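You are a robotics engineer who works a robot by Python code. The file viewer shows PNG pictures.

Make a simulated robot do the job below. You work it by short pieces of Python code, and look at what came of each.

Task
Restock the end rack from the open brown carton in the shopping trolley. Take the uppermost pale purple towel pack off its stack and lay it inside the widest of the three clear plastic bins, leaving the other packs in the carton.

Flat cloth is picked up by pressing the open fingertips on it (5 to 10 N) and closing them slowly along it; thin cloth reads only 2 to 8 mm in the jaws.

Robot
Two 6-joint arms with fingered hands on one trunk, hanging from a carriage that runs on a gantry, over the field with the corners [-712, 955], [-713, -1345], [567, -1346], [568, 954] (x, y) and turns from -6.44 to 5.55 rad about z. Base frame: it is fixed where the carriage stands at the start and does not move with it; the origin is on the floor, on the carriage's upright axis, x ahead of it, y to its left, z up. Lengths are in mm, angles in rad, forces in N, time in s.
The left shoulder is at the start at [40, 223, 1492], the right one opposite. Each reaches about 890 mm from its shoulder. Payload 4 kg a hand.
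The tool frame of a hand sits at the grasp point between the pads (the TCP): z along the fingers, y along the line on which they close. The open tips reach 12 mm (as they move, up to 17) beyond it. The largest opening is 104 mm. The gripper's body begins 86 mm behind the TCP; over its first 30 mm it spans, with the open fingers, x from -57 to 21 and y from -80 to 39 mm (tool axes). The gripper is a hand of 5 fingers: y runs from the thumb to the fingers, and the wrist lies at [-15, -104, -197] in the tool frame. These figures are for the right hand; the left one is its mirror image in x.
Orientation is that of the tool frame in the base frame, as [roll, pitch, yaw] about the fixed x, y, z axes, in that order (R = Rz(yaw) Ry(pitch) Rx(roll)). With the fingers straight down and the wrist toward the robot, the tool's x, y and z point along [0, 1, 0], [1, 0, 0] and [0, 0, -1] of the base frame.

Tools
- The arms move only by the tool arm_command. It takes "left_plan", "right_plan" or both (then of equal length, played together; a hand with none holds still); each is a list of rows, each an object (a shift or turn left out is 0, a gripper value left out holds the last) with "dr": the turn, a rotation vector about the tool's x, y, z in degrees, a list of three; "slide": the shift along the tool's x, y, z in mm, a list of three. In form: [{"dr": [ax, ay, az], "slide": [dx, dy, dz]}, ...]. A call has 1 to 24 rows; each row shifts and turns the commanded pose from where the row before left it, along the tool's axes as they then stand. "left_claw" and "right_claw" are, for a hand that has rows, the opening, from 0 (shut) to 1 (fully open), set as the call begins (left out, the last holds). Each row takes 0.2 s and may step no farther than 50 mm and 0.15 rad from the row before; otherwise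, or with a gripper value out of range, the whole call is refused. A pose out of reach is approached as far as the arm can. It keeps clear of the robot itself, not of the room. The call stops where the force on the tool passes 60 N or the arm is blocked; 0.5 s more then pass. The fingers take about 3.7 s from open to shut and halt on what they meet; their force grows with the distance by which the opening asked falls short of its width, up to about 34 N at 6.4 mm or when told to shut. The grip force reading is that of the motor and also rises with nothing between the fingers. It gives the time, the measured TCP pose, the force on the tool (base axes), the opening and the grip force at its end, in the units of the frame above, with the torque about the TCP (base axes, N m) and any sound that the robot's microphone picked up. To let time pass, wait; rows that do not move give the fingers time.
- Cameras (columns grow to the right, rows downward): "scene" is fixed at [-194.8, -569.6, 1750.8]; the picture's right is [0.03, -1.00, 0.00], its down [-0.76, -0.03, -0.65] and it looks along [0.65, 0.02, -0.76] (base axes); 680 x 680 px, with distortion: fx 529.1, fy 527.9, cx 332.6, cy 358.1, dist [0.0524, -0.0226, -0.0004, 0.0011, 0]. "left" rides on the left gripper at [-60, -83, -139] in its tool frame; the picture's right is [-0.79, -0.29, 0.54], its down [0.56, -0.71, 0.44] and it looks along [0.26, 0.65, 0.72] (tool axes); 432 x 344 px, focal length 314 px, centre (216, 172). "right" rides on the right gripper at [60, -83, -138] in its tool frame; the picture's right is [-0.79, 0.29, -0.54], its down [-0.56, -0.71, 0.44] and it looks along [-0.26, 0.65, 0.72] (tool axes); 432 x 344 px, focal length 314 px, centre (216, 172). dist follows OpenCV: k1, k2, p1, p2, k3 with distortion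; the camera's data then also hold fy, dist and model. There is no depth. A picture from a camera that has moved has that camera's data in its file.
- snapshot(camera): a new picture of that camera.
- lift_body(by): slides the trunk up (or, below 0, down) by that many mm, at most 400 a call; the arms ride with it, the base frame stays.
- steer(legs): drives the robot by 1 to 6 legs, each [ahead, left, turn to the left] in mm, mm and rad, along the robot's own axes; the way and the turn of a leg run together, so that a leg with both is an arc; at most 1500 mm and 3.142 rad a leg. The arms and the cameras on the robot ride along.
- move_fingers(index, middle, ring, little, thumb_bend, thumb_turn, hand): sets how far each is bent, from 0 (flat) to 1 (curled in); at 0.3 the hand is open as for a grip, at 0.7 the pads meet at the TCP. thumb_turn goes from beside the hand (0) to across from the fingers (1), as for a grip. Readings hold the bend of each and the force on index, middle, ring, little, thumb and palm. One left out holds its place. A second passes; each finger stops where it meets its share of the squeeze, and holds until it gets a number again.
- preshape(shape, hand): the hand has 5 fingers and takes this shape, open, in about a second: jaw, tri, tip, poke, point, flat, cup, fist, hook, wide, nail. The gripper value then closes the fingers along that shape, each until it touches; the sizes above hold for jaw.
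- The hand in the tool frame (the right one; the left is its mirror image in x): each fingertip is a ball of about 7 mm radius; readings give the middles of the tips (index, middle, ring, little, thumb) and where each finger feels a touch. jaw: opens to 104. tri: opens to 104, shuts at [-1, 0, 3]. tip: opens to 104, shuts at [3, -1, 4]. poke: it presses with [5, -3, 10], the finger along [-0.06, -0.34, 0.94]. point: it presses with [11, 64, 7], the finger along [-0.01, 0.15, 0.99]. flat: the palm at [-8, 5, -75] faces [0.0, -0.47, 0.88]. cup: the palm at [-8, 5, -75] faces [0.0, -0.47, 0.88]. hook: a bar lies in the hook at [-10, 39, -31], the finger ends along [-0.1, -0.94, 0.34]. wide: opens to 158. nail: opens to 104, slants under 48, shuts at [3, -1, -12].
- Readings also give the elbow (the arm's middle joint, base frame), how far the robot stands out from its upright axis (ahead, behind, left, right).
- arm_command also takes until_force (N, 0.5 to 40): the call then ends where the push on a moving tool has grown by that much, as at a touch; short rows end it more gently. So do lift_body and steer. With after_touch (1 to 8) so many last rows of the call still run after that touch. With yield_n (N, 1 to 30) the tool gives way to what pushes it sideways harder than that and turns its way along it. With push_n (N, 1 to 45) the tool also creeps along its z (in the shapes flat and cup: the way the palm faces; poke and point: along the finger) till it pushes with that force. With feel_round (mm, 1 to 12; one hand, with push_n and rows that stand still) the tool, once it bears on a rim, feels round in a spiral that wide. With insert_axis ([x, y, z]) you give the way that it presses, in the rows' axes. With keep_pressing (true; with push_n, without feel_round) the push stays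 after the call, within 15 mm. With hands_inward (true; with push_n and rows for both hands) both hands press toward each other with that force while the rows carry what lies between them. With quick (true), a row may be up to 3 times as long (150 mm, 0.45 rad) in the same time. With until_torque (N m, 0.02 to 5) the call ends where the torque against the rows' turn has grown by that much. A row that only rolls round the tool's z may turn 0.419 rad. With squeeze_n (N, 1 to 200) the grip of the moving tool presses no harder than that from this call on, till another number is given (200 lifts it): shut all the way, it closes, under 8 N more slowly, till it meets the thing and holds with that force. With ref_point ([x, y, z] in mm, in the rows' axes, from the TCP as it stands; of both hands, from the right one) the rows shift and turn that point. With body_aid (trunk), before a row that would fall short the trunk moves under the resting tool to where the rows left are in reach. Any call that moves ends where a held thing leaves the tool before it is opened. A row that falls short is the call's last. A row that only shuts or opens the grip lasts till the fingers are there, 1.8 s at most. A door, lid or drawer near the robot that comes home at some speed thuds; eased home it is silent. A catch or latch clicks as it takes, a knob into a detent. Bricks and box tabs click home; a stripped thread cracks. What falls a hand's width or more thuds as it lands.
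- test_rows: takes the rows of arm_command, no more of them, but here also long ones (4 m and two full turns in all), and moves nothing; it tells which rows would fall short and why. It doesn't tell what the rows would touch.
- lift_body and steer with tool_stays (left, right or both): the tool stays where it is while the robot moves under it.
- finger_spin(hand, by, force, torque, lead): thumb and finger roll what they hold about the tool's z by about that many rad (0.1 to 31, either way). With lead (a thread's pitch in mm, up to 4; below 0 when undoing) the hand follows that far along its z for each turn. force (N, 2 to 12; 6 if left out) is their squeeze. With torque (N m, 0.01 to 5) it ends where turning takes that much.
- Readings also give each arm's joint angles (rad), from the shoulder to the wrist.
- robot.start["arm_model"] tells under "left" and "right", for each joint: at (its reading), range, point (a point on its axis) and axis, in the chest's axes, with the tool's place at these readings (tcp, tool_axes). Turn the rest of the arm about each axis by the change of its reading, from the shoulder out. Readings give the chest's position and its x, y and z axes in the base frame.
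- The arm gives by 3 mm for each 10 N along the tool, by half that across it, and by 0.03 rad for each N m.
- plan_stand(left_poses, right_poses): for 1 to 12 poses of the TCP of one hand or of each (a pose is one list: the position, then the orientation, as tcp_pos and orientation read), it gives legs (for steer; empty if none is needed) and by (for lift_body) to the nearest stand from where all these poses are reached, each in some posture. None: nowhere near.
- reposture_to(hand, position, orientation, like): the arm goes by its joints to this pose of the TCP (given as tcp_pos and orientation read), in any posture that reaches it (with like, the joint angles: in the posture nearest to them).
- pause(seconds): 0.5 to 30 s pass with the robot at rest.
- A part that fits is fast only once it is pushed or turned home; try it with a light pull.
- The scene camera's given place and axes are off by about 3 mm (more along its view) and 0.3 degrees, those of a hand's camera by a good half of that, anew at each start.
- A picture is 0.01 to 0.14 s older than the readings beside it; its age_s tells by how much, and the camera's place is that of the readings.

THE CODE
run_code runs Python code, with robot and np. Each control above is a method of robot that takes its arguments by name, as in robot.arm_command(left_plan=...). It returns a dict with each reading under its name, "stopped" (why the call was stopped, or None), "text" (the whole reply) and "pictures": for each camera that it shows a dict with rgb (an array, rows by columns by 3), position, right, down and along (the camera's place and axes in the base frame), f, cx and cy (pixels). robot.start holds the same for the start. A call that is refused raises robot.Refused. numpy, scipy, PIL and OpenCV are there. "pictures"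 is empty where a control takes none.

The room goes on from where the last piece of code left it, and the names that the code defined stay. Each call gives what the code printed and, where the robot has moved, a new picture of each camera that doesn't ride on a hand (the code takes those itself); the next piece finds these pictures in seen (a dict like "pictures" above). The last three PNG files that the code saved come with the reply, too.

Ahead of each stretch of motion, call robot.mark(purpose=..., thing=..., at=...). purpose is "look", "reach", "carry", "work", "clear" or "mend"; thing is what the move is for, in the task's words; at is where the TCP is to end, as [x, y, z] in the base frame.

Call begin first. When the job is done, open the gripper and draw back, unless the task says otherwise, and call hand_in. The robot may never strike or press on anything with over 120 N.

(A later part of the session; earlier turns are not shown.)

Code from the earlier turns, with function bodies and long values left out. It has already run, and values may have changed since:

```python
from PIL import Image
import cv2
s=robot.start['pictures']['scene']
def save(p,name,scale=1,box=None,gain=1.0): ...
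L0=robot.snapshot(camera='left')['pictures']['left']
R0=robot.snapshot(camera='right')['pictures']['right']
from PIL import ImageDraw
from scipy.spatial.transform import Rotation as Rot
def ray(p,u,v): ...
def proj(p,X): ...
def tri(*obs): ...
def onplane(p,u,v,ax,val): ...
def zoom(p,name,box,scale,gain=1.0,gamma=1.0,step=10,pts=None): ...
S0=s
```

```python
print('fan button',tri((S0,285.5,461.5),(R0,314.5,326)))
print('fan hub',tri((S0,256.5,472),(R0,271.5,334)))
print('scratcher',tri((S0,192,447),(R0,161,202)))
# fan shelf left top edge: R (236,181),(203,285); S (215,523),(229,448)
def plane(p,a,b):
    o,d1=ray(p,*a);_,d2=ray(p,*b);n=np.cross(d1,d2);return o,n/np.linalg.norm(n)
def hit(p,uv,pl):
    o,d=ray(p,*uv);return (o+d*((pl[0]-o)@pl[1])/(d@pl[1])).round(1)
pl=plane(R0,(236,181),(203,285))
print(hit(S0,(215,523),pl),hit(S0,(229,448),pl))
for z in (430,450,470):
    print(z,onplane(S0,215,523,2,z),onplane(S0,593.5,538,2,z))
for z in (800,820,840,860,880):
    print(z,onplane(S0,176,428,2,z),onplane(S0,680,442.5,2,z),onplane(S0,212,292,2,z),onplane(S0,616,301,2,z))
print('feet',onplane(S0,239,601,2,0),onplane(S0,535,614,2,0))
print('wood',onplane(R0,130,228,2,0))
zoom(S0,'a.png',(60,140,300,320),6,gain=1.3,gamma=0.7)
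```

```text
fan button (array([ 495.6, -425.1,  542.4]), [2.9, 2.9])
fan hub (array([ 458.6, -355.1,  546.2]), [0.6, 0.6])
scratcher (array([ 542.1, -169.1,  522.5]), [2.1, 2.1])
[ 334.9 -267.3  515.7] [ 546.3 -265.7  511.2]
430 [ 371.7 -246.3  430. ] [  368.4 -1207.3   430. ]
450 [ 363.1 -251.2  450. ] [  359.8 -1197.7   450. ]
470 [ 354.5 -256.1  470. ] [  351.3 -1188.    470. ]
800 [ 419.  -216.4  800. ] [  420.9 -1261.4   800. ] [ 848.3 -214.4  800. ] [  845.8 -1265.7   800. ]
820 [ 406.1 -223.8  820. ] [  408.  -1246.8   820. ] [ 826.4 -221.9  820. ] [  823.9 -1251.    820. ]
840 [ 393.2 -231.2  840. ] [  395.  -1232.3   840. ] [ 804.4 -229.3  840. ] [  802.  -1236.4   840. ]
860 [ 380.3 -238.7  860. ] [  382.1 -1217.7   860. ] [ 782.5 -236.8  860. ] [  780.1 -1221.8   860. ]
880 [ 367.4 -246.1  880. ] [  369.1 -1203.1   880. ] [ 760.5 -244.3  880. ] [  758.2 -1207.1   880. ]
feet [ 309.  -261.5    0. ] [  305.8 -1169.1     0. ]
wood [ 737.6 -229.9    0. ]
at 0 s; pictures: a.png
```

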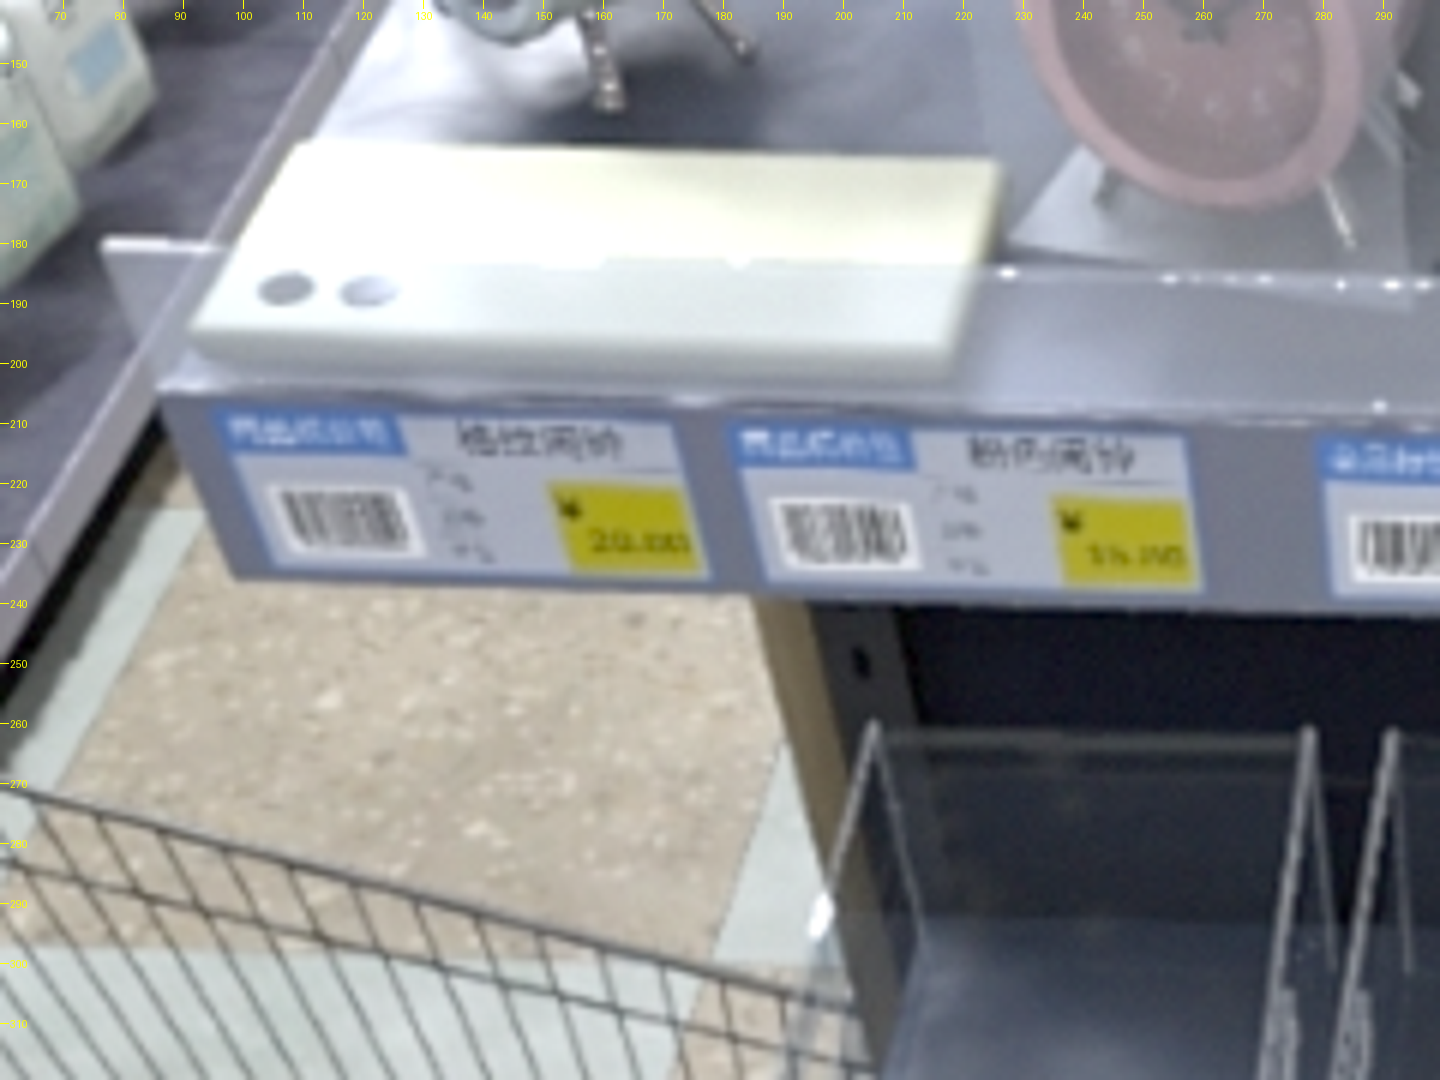

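```python
Z=932
print('shelf',onplane(S0,176,428,2,Z),onplane(S0,680,442.5,2,Z),onplane(S0,212,292,2,Z),onplane(S0,616,301,2,Z))
print('bin3 floor',[onplane(S0,*uv,2,Z) for uv in [(514.5,425),(660,429.5),(609,314.5),(489,311.5)]])
print('bin2 floor',[onplane(S0,*uv,2,Z) for uv in [(278,410),(378,415),(377,305),(294.5,302)]])
print('bin1 floor',[onplane(S0,*uv,2,Z) for uv in [(188,409),(269,410),(282,301),(214,300)]])
a=onplane(S0,514.5,425,2,Z);b=onplane(S0,489,311.5,2,Z)
print('left wall',[onplane(S0,*uv,1,a[1]) for uv in [(522,409),(515,383),(525.5,360),(501.5,270.5)]])
print(onplane(S0,522,409,0,a[0]),onplane(S0,501.5,270.5,0,b[0]))
a=onplane(S0,660,429.5,2,Z)
print('right wall',[onplane(S0,*uv,1,a[1]) for uv in [(674,414),(660.5,387.5),(679,364),(632,273)]])
print('top shelf',[onplane(S0,*uv,1,-265) for uv in [(86,204),(99,236),(76.5,180),(124,140)]])
# trolley near rim
plL=plane(L0,(220,149),(431,35.5)); plR=plane(R0,(118,0),(233,126)); plS=plane(S0,(28,387),(180,404.5))
for uv in [(28,387),(100,394.5),(180,404.5)]:
    print('rim',hit(S0,uv,plL),hit(S0,uv,plR))
for uv in [(220,149),(431,35.5)]: print('rimL',hit(L0,uv,plR),hit(L0,uv,plS))
for uv in [(118,0),(233,126)]: print('rimR',hit(R0,uv,plL),hit(R0,uv,plS))
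```

```text
shelf [ 333.8 -265.4  932. ] [  335.5 -1165.3   932. ] [ 703.5 -263.7  932. ] [  701.3 -1169.    932. ]
bin3 floor [array([ 361.4, -884.3,  932. ]), array([  361.7, -1140.9,   932. ]), array([  657.7, -1141.1,   932. ]), array([ 659.9, -885.5,  932. ])]
bin2 floor [array([ 379.7, -447.5,  932. ]), array([ 374.6, -635.5,  932. ]), array([ 673.3, -640. ,  932. ]), array([ 676.9, -454.7,  932. ])]
bin1 floor [array([ 376.7, -278.2,  932. ]), array([ 379.2, -430.6,  932. ]), array([ 679.3, -426.3,  932. ]), array([ 677.1, -273. ,  932. ])]
left wall [array([ 361.3, -884.3,  982.7]), array([ 421.4, -884.3,  980.3]), array([ 419. , -884.3, 1048.2]), array([ 659.1, -884.3, 1048.4])]
[ 361.4 -884.4  982.5] [ 659.9 -884.6 1047.7]
right wall [array([  360.5, -1140.9,   982.6]), array([  419.9, -1140.9,   980.6]), array([  419.4, -1140.9,  1047.1]), array([  658.4, -1140.9,  1047.4])]
top shelf [array([ 338.1, -265. , 1397.2]), array([ 337.8, -265. , 1352.8]), array([ 338.9, -265. , 1427.2]), array([ 491.5, -265. , 1396.3])]
rim [551.  169.7 756.1] [551.3 170.  755.7]
rim [568.4  23.  709.6] [566.2  21.2 712.6]
rim [ 573.5 -161.6  668.7] [ 574.5 -161.1  667.3]
rimL [552.  166.5 754.4] [551.2 166.3 755.2]
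rimL [563.3  13.4 713.1] [561.5  14.7 715.2]
rimR [566.4 -28.8 701.7] [565.3 -29.1 702.5]
rimR [ 576.7 -169.7  663.8] [ 575.1 -169.2  665.1]
at 0 s; pictures: none, as the robot has not moved
```

```python
def rect(p,z,xr,yr,res=0.4,gamma=0.8,gain=1.0,step=20):
    xs=np.arange(xr[1],xr[0],-res);ys=np.arange(yr[1],yr[0],-res)
    X,Y=np.meshgrid(xs,ys,indexing='ij')
    P=np.stack([X.ravel(),Y.ravel(),np.full(X.size,z)],1)-np.array(p['position'])
    c=np.stack([P@np.array(p['right']),P@np.array(p['down']),P@np.array(p['along'])],1)
    x=c[:,0]/c[:,2];y=c[:,1]/c[:,2]
    if 'dist' in p:
        k1,k2,p1,p2,k3=p['dist'];r2=x*x+y*y;k=1+k1*r2+k2*r2*r2
        x,y=x*k+2*p1*x*y+p2*(r2+2*x*x),y*k+p1*(r2+2*y*y)+2*p2*x*y
    u=(x*p['f']+p['cx']).reshape(X.shape).astype(np.float32);v=(y*p.get('fy',p['f'])+p['cy']).reshape(X.shape).astype(np.float32)
    a=cv2.remap(np.asarray(p['rgb']).astype(np.uint8),u,v,cv2.INTER_CUBIC)
    a=(np.clip((a/255.)**gamma*gain,0,1)*255).astype(np.uint8)
    im=Image.fromarray(a);d=ImageDraw.Draw(im)
    for x in range(int(np.ceil(xr[0]/step))*step,int(xr[1]),step):
        r=(xr[1]-x)/res;d.line([0,r,8,r],fill=(255,255,0));d.text((10,r-5),str(x),fill=(255,255,0))
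    for y in range(int(np.ceil(yr[0]/step))*step,int(yr[1]),step):
        c_=(yr[1]-y)/res;d.line([c_,0,c_,8],fill=(255,255,0));d.text((c_-8,10),str(y),fill=(255,255,0))
    return im
def hcat(ims,name):
    W=sum(i.width for i in ims);H=max(i.height for i in ims);o=Image.new('RGB',(W,H));x=0
    for i in ims:o.paste(i,(x,0));x+=i.width
    o.save(name)
def avg(cam,n=6):
    ps=[robot.snapshot(camera=cam)['pictures'][cam] for _ in range(n)]
    p=dict(ps[-1]);p['rgb']=np.mean([q['rgb'] for q in ps],0);return p
hcat([rect(p,557,(580,930),(-150,70)) for p in (L0,S0,R0)],'a.png')
zoom(L0,'b.png',(270,0,432,140),8,gamma=0.7)
zoom(R0,'c.png',(60,0,240,135),8,gamma=0.7)
```

```text
at 0 s; pictures: a.png, b.png, c.png
```

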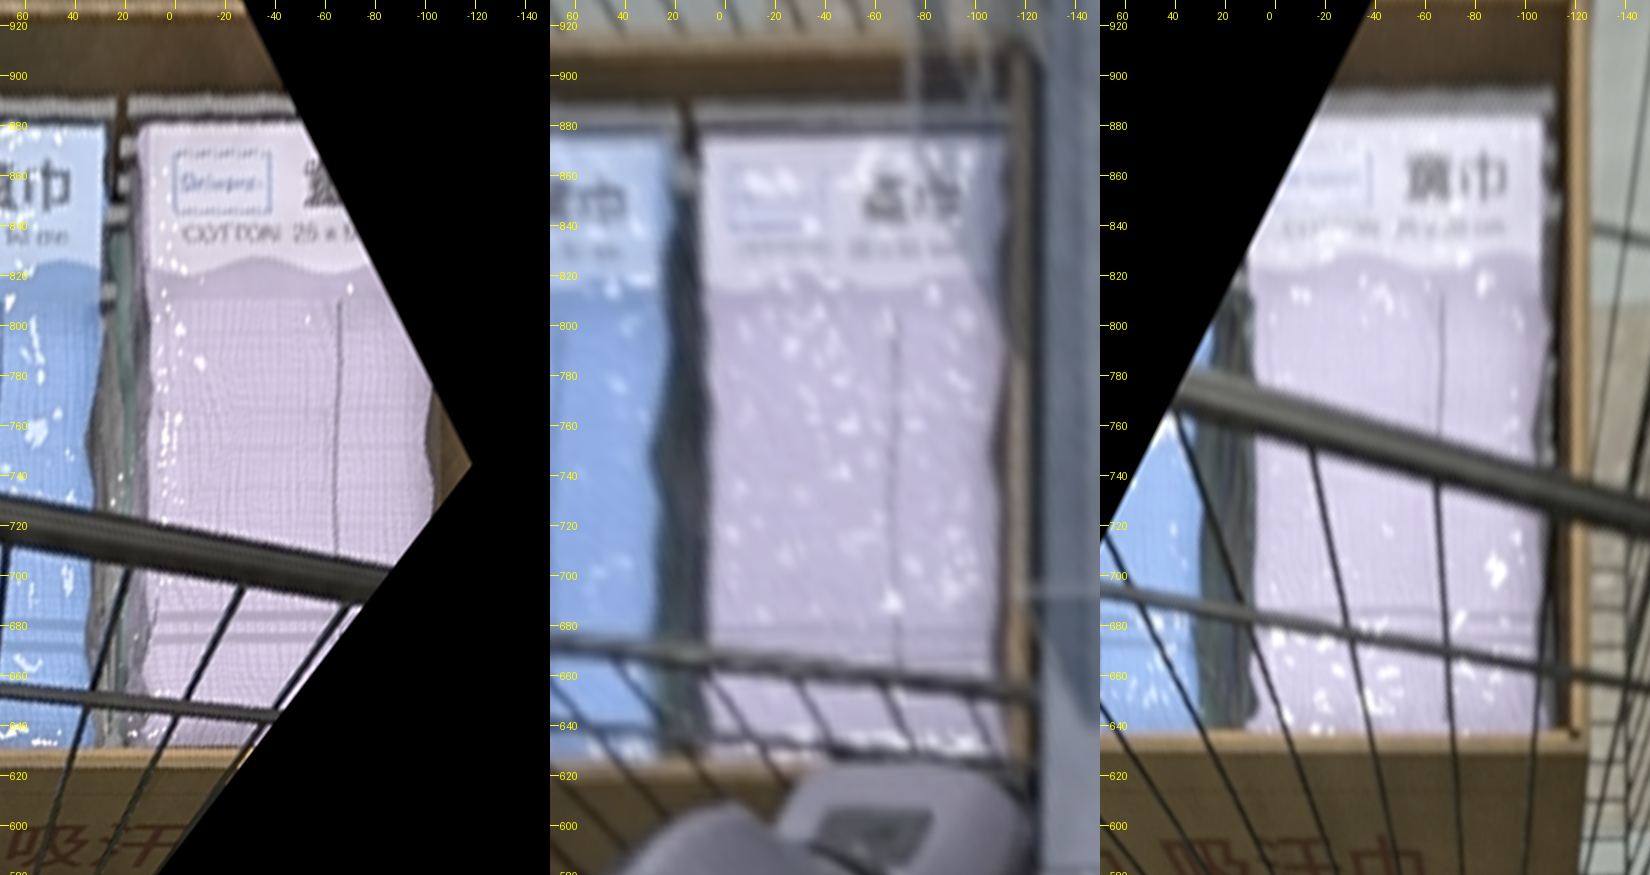

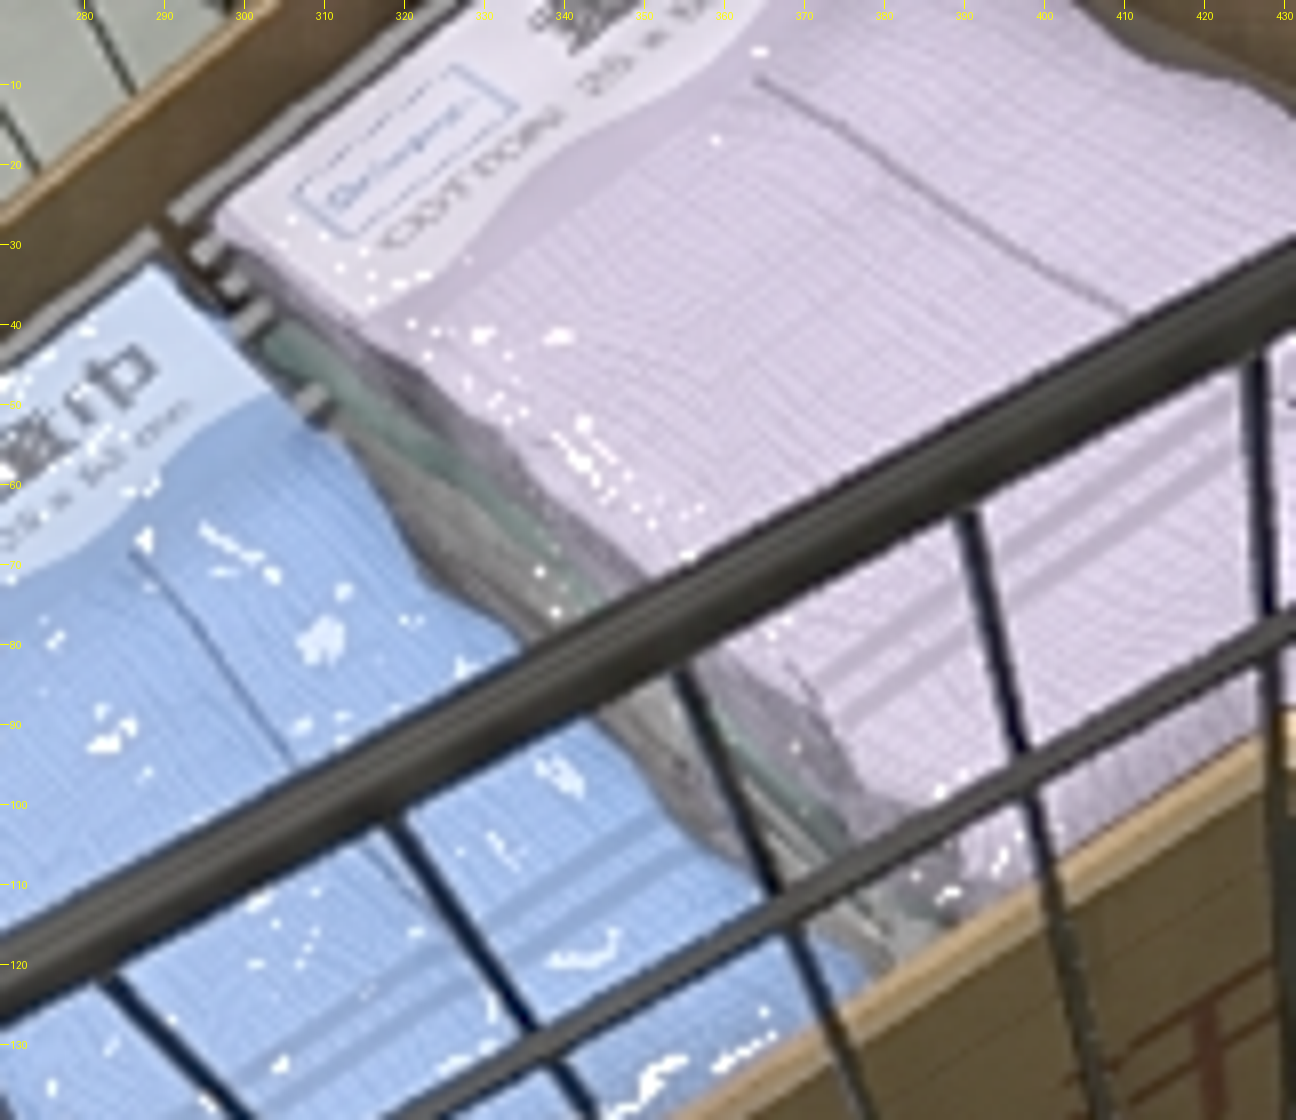

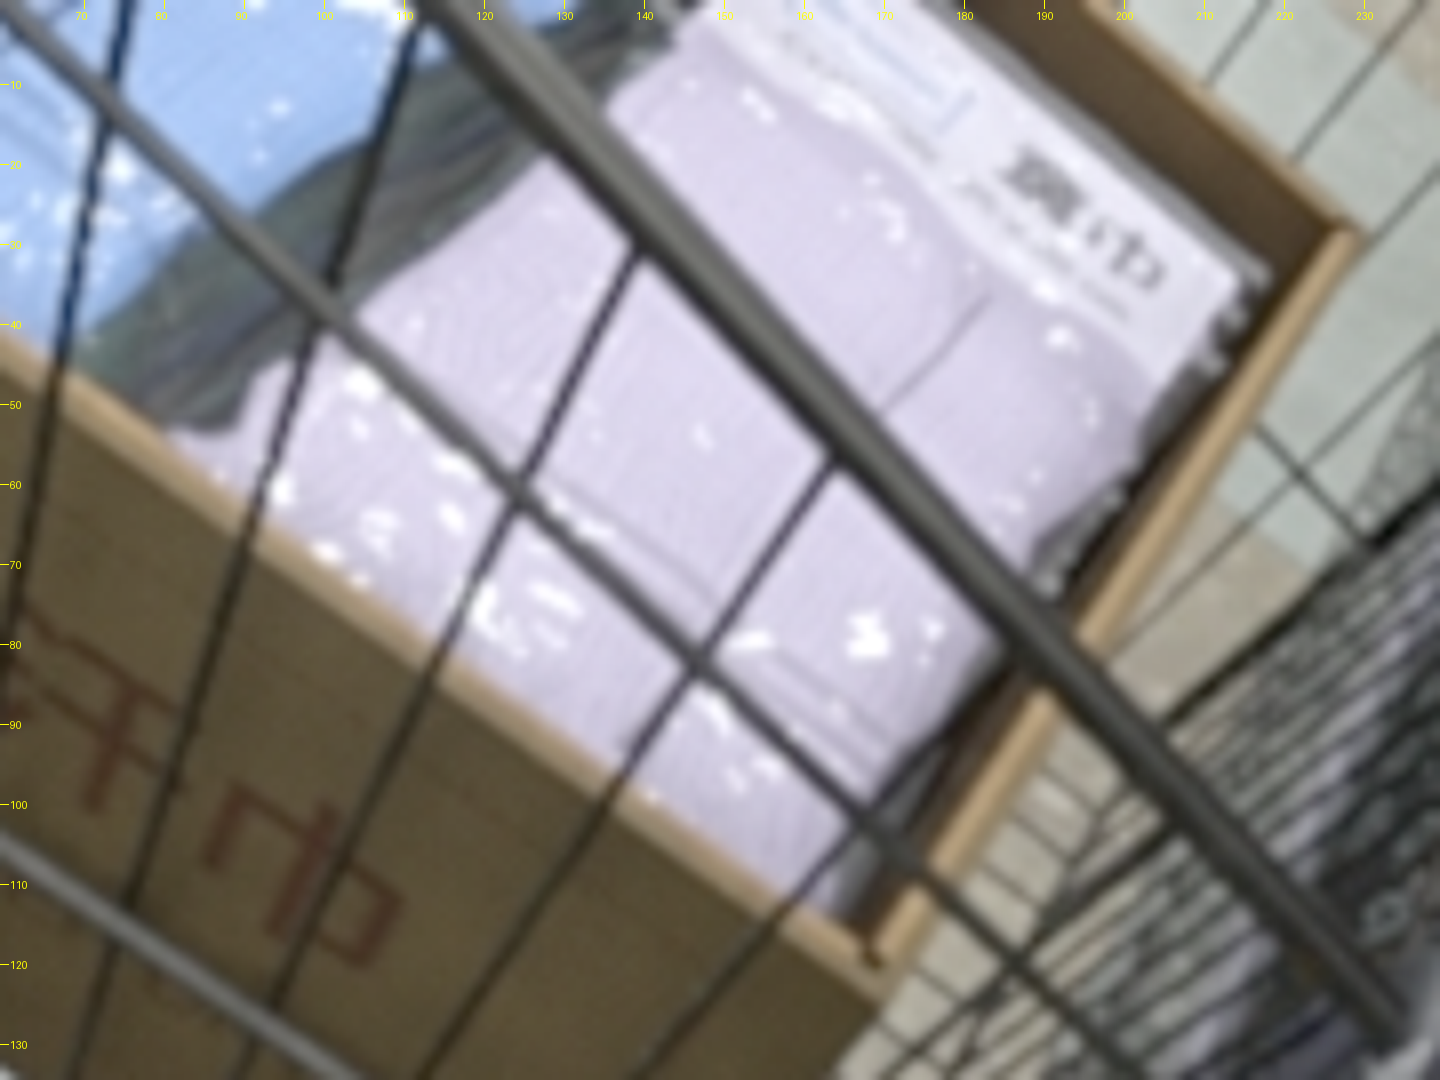

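```python
La=avg('left',8);Ra=avg('right',8);Sa=avg('scene',8)
rect(La,557,(590,930),(-130,320),res=0.33,gamma=0.7).save('a.png')
rect(Sa,557,(590,930),(-130,320),res=0.33,gamma=0.7).save('b.png')
zoom(La,'c.png',(160,60,330,250),7,gamma=0.6)
```

```text
at 0 s; pictures: a.png, b.png, c.png
```

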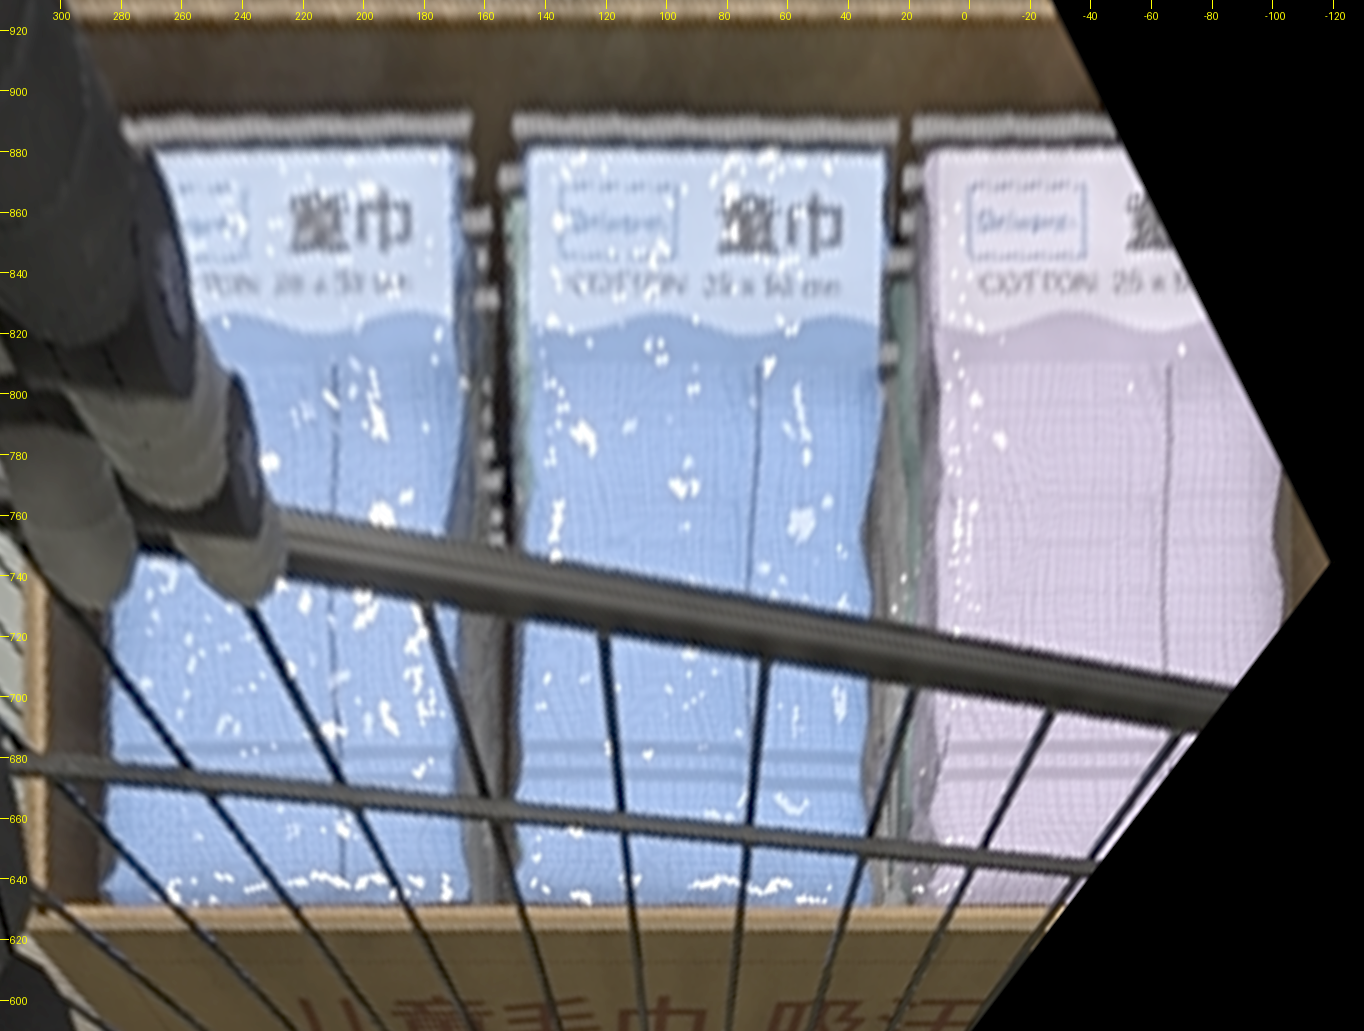

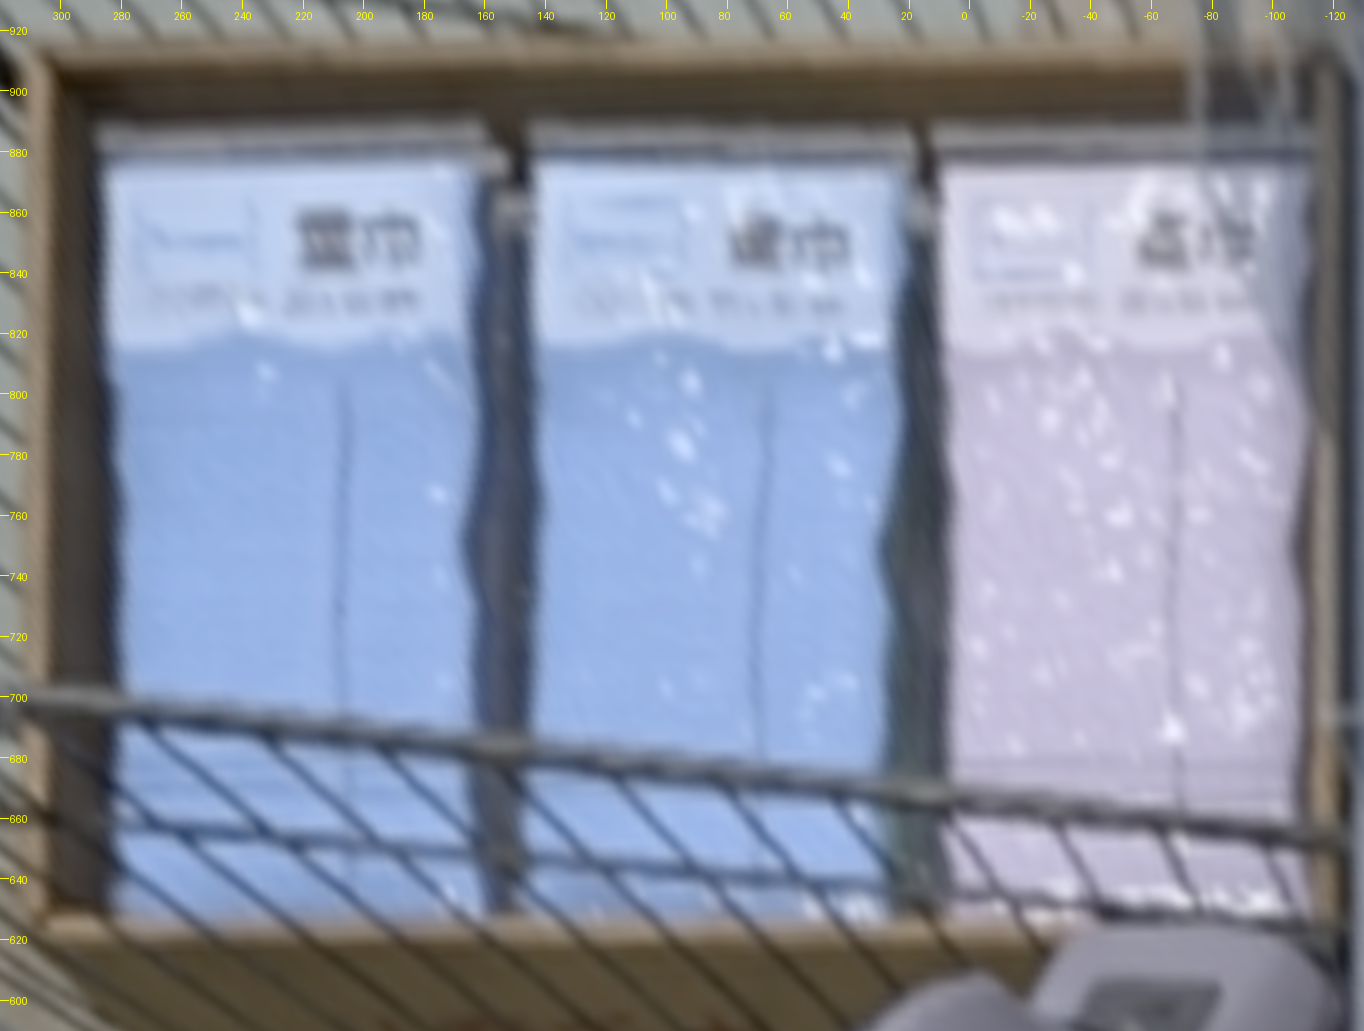

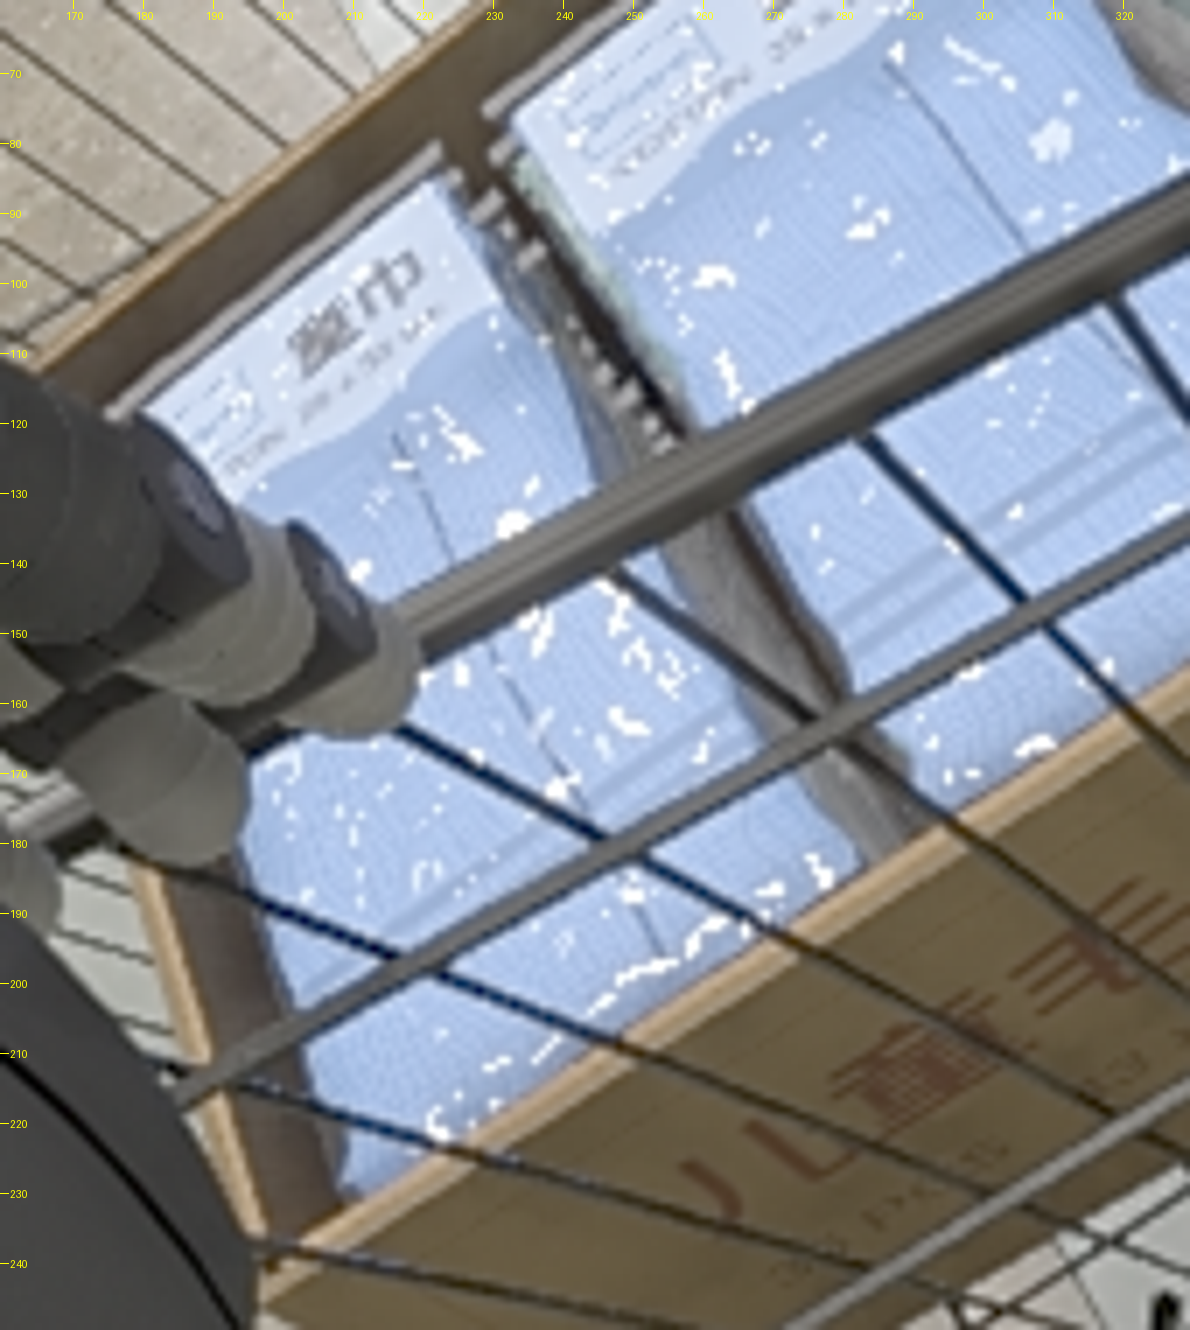

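```python
from scipy.optimize import least_squares
st=robot.start
def RM(o): return Rot.from_euler('xyz',o).as_matrix()
def tool(r,h): return np.array(r[h+'_tcp_pos'],float),RM(r[h+'_orientation'])
p0,Rl=tool(st,'left')
Lt=dict(La);Lt['position']=Rl.T@(La['position']-p0)
for k in('right','down','along'):Lt[k]=Rl.T@La[k]
print('tips',proj(Lt,st['left_fingertips']).round(0))
print('DIP',onplane(Lt,206,142,0,-18),'PIP',onplane(Lt,187,134,0,-20),'MCP',onplane(Lt,135,110,0,-24))
print('thumb',onplane(Lt,255,325,0,-9),onplane(Lt,211,277,0,-12))
print('rear wheel',onplane(S0,8,535,2,0),'front wheel',tri((S0,213,518),(R0,74,268)))
print('front rim ball far',onplane(R0,288,12,2,660),onplane(R0,253,117,2,660))
print('wood edge',onplane(R0,260,105,0,738),onplane(R0,360,0,0,738),onplane(S0,185,240,0,738),onplane(S0,185,240,0,770),onplane(R0,360,0,0,770))
AM=st['arm_model']
def fk(h,q,full=False):
    m=AM[h];R=np.eye(3);t=np.zeros(3);pts=[];axs=[]
    for i in range(7):
        p=np.array(m['point'][i]);a=np.array(m['axis'][i])
        pts.append(R@p+t);axs.append(R@a)
        if np.linalg.norm(a)>0:
            Ri=Rot.from_rotvec(a/np.linalg.norm(a)*(q[i]-m['at'][i])).as_matrix()
            t=t+R@(p-Ri@p);R=R@Ri
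    P=R@np.array(m['tcp'])+t;T=R@np.array(m['tool_axes']).T
    return (P,T,np.array(pts),np.array(axs)) if full else (P,T)
idx=[0,1,3,4,5,6]
def ik(h,P,T,q0):
    rg=np.array(AM[h]['range'])[idx]
    def mk(x):
        q=np.zeros(7);q[idx]=x;return q
    x0=np.clip(np.array(q0)[idx],rg[:,0]+1e-3,rg[:,1]-1e-3)
    def f(x):
        p,t=fk(h,mk(x));return np.r_[p-P,300*Rot.from_matrix(t@T.T).as_rotvec(),0.3*(x-x0)]
    s=least_squares(f,x0,bounds=(rg[:,0],rg[:,1]))
    return mk(s.x),np.linalg.norm(s.fun[:6])
def allik(h,P,T,n=25):
    rg=np.array(AM[h]['range']);out=[];rng=np.random.default_rng(0)
    for _ in range(n):
        q,e=ik(h,P,T,rng.uniform(rg[:,0],rg[:,1]))
        if e<1 and not any(np.abs(q-o).max()<0.1 for o in out): out.append(q)
    return out
def fore_end(h,q):
    P,T,pts,axs=fk(h,q,True);return pts[4]+axs[4]*((pts[5]-pts[4])@axs[4])
def Tdown(ang): # ang: heading of tool y in base, degrees
    a=np.radians(ang);y=np.array([np.cos(a),np.sin(a),0]);z=np.array([0,0,-1.]);return np.stack([np.cross(y,z),y,z],1)
for h,ang,C in [('right',90,(300,170,1190)),('right',-90,(300,170,1190)),('left',-90,(280,80,1190)),('left',-90,(230,30,1120))]:
    C=np.array(C,float);print(h,ang,C)
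    for q in allik(h,np.array([755,-48,550])-C,Tdown(ang)):
        P,T,pts,axs=fk(h,q,True);print('  ',q.round(2),'elbow',(pts[3]+C).round(),'fe',(fore_end(h,q)+C).round(),'wr',(pts[5]+C).round())
```

```text
tips [[213. 155.]
 [187. 172.]
 [160. 186.]
 [117. 200.]
 [268. 354.]]
DIP [-18.   48.1 -17.8] PIP [-20.   31.1 -44.9] MCP [-24.   4. -88.]
thumb [ -9.  -52.7 -20.6] [-12.  -40.6 -48.7]
rear wheel [497.9 540.5   0. ] front wheel (array([ 547. , -150.5,   71.1]), [4.7, 4.7])
front rim ball far [ 914.8 -184.1  660. ] [ 614.8 -188.6  660. ]
wood edge [ 738.  -220.6  596.9] [ 738.  -209.   781.1] [ 738.  -219.8 1049.2] [ 770.  -207.8 1025.2] [ 770.  -217.7  774.8]
right 90 [ 300.  170. 1190.]
   [ 0.39  0.24  0.    0.64 -2.23  1.29  1.09] elbow [ 494. -134.  892.] fe [ 741. -197.  714.] wr [ 770. -152.  747.]
   [ 0.35  0.09  0.    1.01  0.74 -1.43 -1.74] elbow [485. -85. 878.] fe [ 780. -103.  784.] wr [ 770. -152.  747.]
right -90 [ 300.  170. 1190.]
   [ 0.27 -0.27  0.    0.81 -0.95 -1.32  2.02] elbow [458.  39. 878.] fe [713. 101. 713.] wr [740.  56. 747.]
   [ 0.24 -0.12  0.    1.17  2.37  1.47 -1.43] elbow [449. -11. 865.] fe [749.   7. 784.] wr [740.  56. 747.]
left -90 [ 280.   80. 1190.]
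left -90 [ 230.   30. 1120.]
   [ 0.75 -0.23  0.    0.26 -2.57  1.    1.41] elbow [521. 175. 895.] fe [760. 106. 710.] wr [770.  56. 747.]
at 0 s; pictures: none, as the robot has not moved
```

```python
C=np.array(st['chest position'])
P,T,pts,axs=fk('right',st['right_joint angles'],True)
fe=fore_end('right',st['right_joint angles'])
X=np.array([pts[4],fe,pts[5],pts[6],P,P+T@[60,-83,-138]])+C
print(X.round(),proj(S0,X).round(),(X-S0['position'])@S0['along'])
zoom(Sa,'a.png',(0,390,200,550),7,gain=1.3,gamma=0.7,pts=proj(S0,X))
```

```text
[[ 150. -216. 1057.]
 [ 274. -214.  888.]
 [ 314. -176.  918.]
 [ 347. -176.  874.]
 [ 418. -161.  721.]
 [ 335. -101.  859.]] [[ 92. 488.]
 [145. 468.]
 [126. 440.]
 [138. 438.]
 [159. 447.]
 [ 99. 446.]] [ 757.65259409  967.10435528  971.2919033  1026.13362977 1189.00628317
 1031.71736354]
at 0 s; pictures: a.png
```

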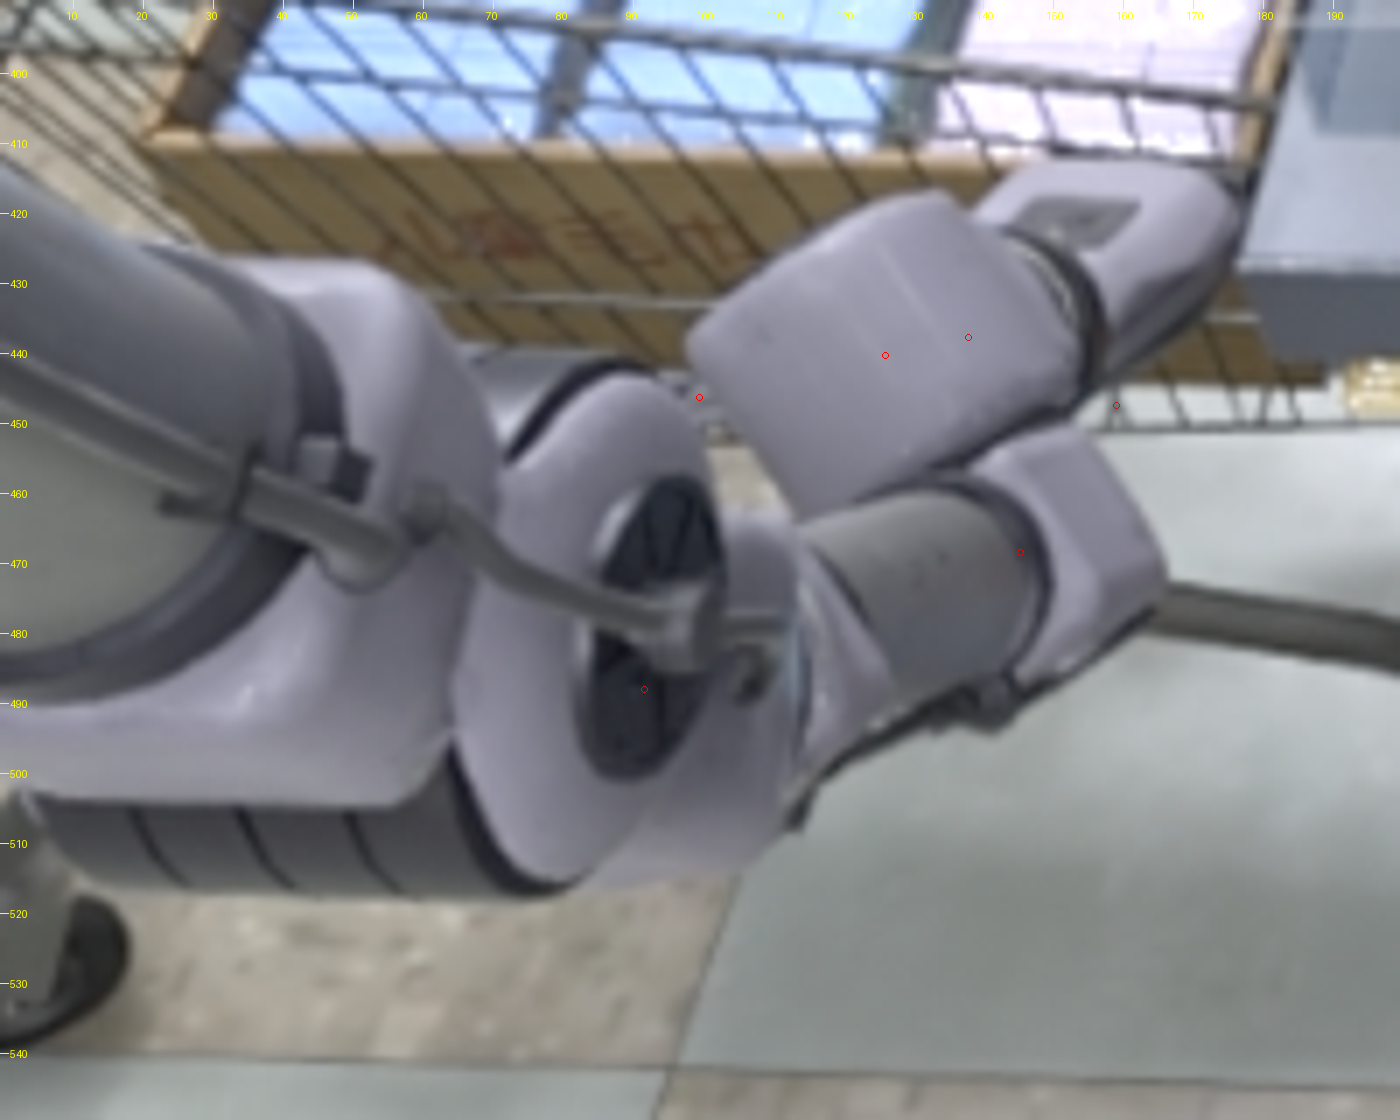

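```python
BOX={'binshelf':((334,-1166,888),(740,-265,932)),'top':((336,-1166,1352),(740,-264,1700)),'fanshelf':((334,-1166,470),(740,-265,560)),
 'scratcher':((520,-420,505),(600,-155,540)),'low':((260,-1166,0),(740,-215,260)),'back':((705,-1200,0),(800,-208,1700)),
 'bin12':((375,-640,932),(680,-272,1049)),'b3L':((419,-888,932),(660,-884,1049)),'b3R':((419,-1142,932),(660,-1137,1049)),
 'b3B':((656,-1142,932),(661,-884,1049)),'b3F':((360,-1142,932),(365,-884,983))}
SEG={'rim':((585,-190,655),(530,560,860)),'front':((585,-190,660),(915,-190,660)),'frame':((545,-150,150),(495,540,150)),'side':((590,-160,400),(540,520,400)),'handle':((480,620,950),(1000,620,950)),'post':((500,540,100),(520,580,950))}
def dist(X,r,skip=()):
    best=(1e9,None,None)
    for k,(a,b) in BOX.items():
        if k in skip: continue
        d=np.linalg.norm(np.maximum(np.maximum(np.array(a)-X,X-np.array(b)),0),axis=1)-r
        if d.min()<best[0]:best=(round(d.min()),k,int(d.argmin()))
    for k,(a,b) in SEG.items():
        a=np.array(a,float);b=np.array(b,float);t=np.clip((X-a)@(b-a)/((b-a)@(b-a)),0,1)
        d=np.linalg.norm(X-a-t[:,None]*(b-a),axis=1)-r-8
        if d.min()<best[0]:best=(round(d.min()),k,int(d.argmin()))
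    return best
HP=np.array([[11,58,3,9],[-31,59,0,9],[-55,55,-18,9],[0,-60,2,9],[-20,0,-90,45],[-15,-50,-130,45],[60,-83,-138,25],[-15,-104,-197,48],[-15,-122,-221,45]],float)
def spheres(h,q,C):
    P,T,pts,axs=fk(h,q,True);fe=fore_end(h,q)
    hp=HP[:,:3]*([1,1,1] if h=='right' else [-1,1,1])
    X=[*(P+hp@T.T),fe,(2*fe+pts[4])/3,(fe+2*pts[4])/3,pts[4],pts[3],(pts[3]+pts[1])/2,pts[1]]
    r=[*HP[:,3],44,40,50,55,65,60,70]
    return np.array(X)+C,np.array(r)
def rows_from(poses,P,T):
    rows=[]
    for p,t in poses:
        rows.append({'dr':[float(v) for v in np.degrees(Rot.from_matrix(T.T@t).as_rotvec())],'slide':[float(v) for v in T.T@(p-P)]});P,T=p,t
    return rows
def ease(n):
    v=np.minimum(np.minimum(np.arange(1,n+1),np.arange(n,0,-1)),3.0);return np.cumsum(v)/v.sum()
def rowmax(rows): return max(np.linalg.norm(r['slide']) for r in rows),np.radians(max(np.linalg.norm(r['dr']) for r in rows))
def jpath(h,q0,q1,n):
    q0=np.array(q0,float);qs=[q0+(q1-q0)*s for s in ease(n)]
    return qs,rows_from([fk(h,q) for q in qs],*fk(h,q0))
C0=np.array(st['chest position']);Cp=np.array([300,220,1190.])
qg,e=ik('right',np.array([755,-48,550])-Cp,Tdown(-90),[0.27,-0.27,0,0.81,-0.95,-1.32,2.02]);print(qg.round(2),e,dist(*spheres('right',qg,Cp)))
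qpre,e=ik('right',np.array([755,-48,630])-Cp,Tdown(-90),qg);print(qpre.round(2),e)
for tgt,ang in [((490,-140,1000),-25),((490,-130,1000),-35),((490,-150,1000),-15)]:
    qa,e=ik('right',np.array(tgt)-C0,Tdown(ang),qpre);print(tgt,ang,qa.round(2),e)
    qs,rows=jpath('right',st['right_joint angles'],qa,14)
    print([dist(*spheres('right',q,C0)) for q in qs],rowmax(rows))
    print([tuple((fk('right',q)[0]+C0).round()) for q in qs[::2]])
    print([dist(*spheres('right',qa,C0+s*np.array([300,220,0]))) for s in np.linspace(0,1,6)],dist(*spheres('right',qa,Cp)))
ql=np.array([-0.25,0.06,0,0.63,-2.80,0.26,2.85])
qs,rowsL=jpath('left',st['left_joint angles'],ql,14)
print([dist(*spheres('left',q,C0)) for q in qs],rowmax(rowsL),fk('left',ql)[0]+C0,dist(*spheres('left',ql,Cp)),dist(*spheres('left',ql,Cp+[0,0,300])))
```

```text
[ 0.25 -0.19  0.    0.87 -0.87 -1.3   1.94] 0.0001077281813278042 (-10, 'rim', 11)
[ 0.18 -0.23  0.    1.23 -0.87 -1.5   1.72] 0.0003046291915582132
(490, -140, 1000) -25 [ 0.07 -0.4   0.    1.58 -0.65 -1.08  0.48] 27.031757218082543
[(34, 'binshelf', 9), (37, 'binshelf', 9), (43, 'binshelf', 4), (28, 'binshelf', 2), (11, 'binshelf', 2), (1, 'binshelf', 2), (-5, 'bin12', 2), (-9, 'bin12', 2), (-9, 'bin12', 2), (-9, 'bin12', 2), (-6, 'bin12', 2), (8, 'bin12', 2), (22, 'bin12', 2), (29, 'bin12', 2)] (np.float64(52.15483419264381), np.float64(0.12253915577722171))
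[(np.float64(434.0), np.float64(-160.0), np.float64(732.0)), (np.float64(499.0), np.float64(-165.0), np.float64(794.0)), (np.float64(543.0), np.float64(-184.0), np.float64(864.0)), (np.float64(553.0), np.float64(-205.0), np.float64(917.0)), (np.float64(542.0), np.float64(-212.0), np.float64(951.0)), (np.float64(521.0), np.float64(-197.0), np.float64(971.0)), (np.float64(503.0), np.float64(-168.0), np.float64(987.0))]
[(29, 'bin12', 2), (73, 'bin12', 2), (75, 'back', 2), (97, 'back', 2), (141, 'back', 2), (187, 'back', 2)] (54, 'rim', 11)
(490, -130, 1000) -35 [ 0.11 -0.4   0.    1.49 -0.75 -1.12  0.71] 41.92933408269865
[(34, 'binshelf', 9), (37, 'binshelf', 9), (43, 'binshelf', 4), (30, 'binshelf', 2), (12, 'binshelf', 2), (0, 'binshelf', 2), (-4, 'bin12', 2), (-9, 'bin12', 2), (-9, 'bin12', 2), (-9, 'bin12', 2), (-8, 'bin12', 2), (5, 'bin12', 2), (17, 'bin12', 2), (24, 'bin12', 2)] (np.float64(51.7281128610787), np.float64(0.12464761345582169))
[(np.float64(434.0), np.float64(-160.0), np.float64(732.0)), (np.float64(500.0), np.float64(-164.0), np.float64(792.0)), (np.float64(545.0), np.float64(-182.0), np.float64(862.0)), (np.float64(558.0), np.float64(-201.0), np.float64(915.0)), (np.float64(549.0), np.float64(-209.0), np.float64(948.0)), (np.float64(529.0), np.float64(-197.0), np.float64(968.0)), (np.float64(510.0), np.float64(-169.0), np.float64(982.0))]
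[(24, 'bin12', 2), (68, 'bin12', 2), (76, 'back', 2), (92, 'back', 2), (136, 'back', 2), (181, 'back', 2)] (50, 'rim', 11)
(490, -150, 1000) -15 [ 0.04 -0.4   0.    1.66 -0.54 -1.07  0.25] 10.308422717448577
[(34, 'binshelf', 9), (37, 'binshelf', 9), (42, 'binshelf', 4), (25, 'binshelf', 2), (9, 'binshelf', 2), (2, 'binshelf', 2), (-8, 'bin12', 2), (-9, 'bin12', 2), (-9, 'bin12', 2), (-9, 'bin12', 2), (-3, 'bin12', 2), (14, 'bin12', 2), (29, 'bin12', 2), (38, 'bin12', 2)] (np.float64(52.93824726729713), np.float64(0.1226739155777611))
[(np.float64(435.0), np.float64(-160.0), np.float64(733.0)), (np.float64(500.0), np.float64(-167.0), np.float64(796.0)), (np.float64(541.0), np.float64(-189.0), np.float64(868.0)), (np.float64(549.0), np.float64(-210.0), np.float64(920.0)), (np.float64(535.0), np.float64(-216.0), np.float64(952.0)), (np.float64(514.0), np.float64(-198.0), np.float64(973.0)), (np.float64(497.0), np.float64(-166.0), np.float64(992.0))]
[(38, 'bin12', 2), (82, 'bin12', 2), (79, 'back', 2), (106, 'back', 2), (150, 'back', 2), (191, 'top', 15)] (61, 'rim', 11)
[(0, 'rim', 2), (23, 'rim', 2), (60, 'rim', 2), (96, 'rim', 2), (126, 'rim', 4), (155, 'rim', 4), (185, 'rim', 4), (216, 'rim', 4), (248, 'rim', 4), (281, 'rim', 4), (313, 'rim', 4), (346, 'rim', 4), (368, 'rim', 4), (378, 'rim', 4)] (np.float64(35.92890812204848), np.float64(0.04305453384950543)) [ 83.43618341 178.22484828 635.36963976] (66, 'side', 4) (92, 'rim', 5)
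at 0 s; pictures: none, as the robot has not moved
```

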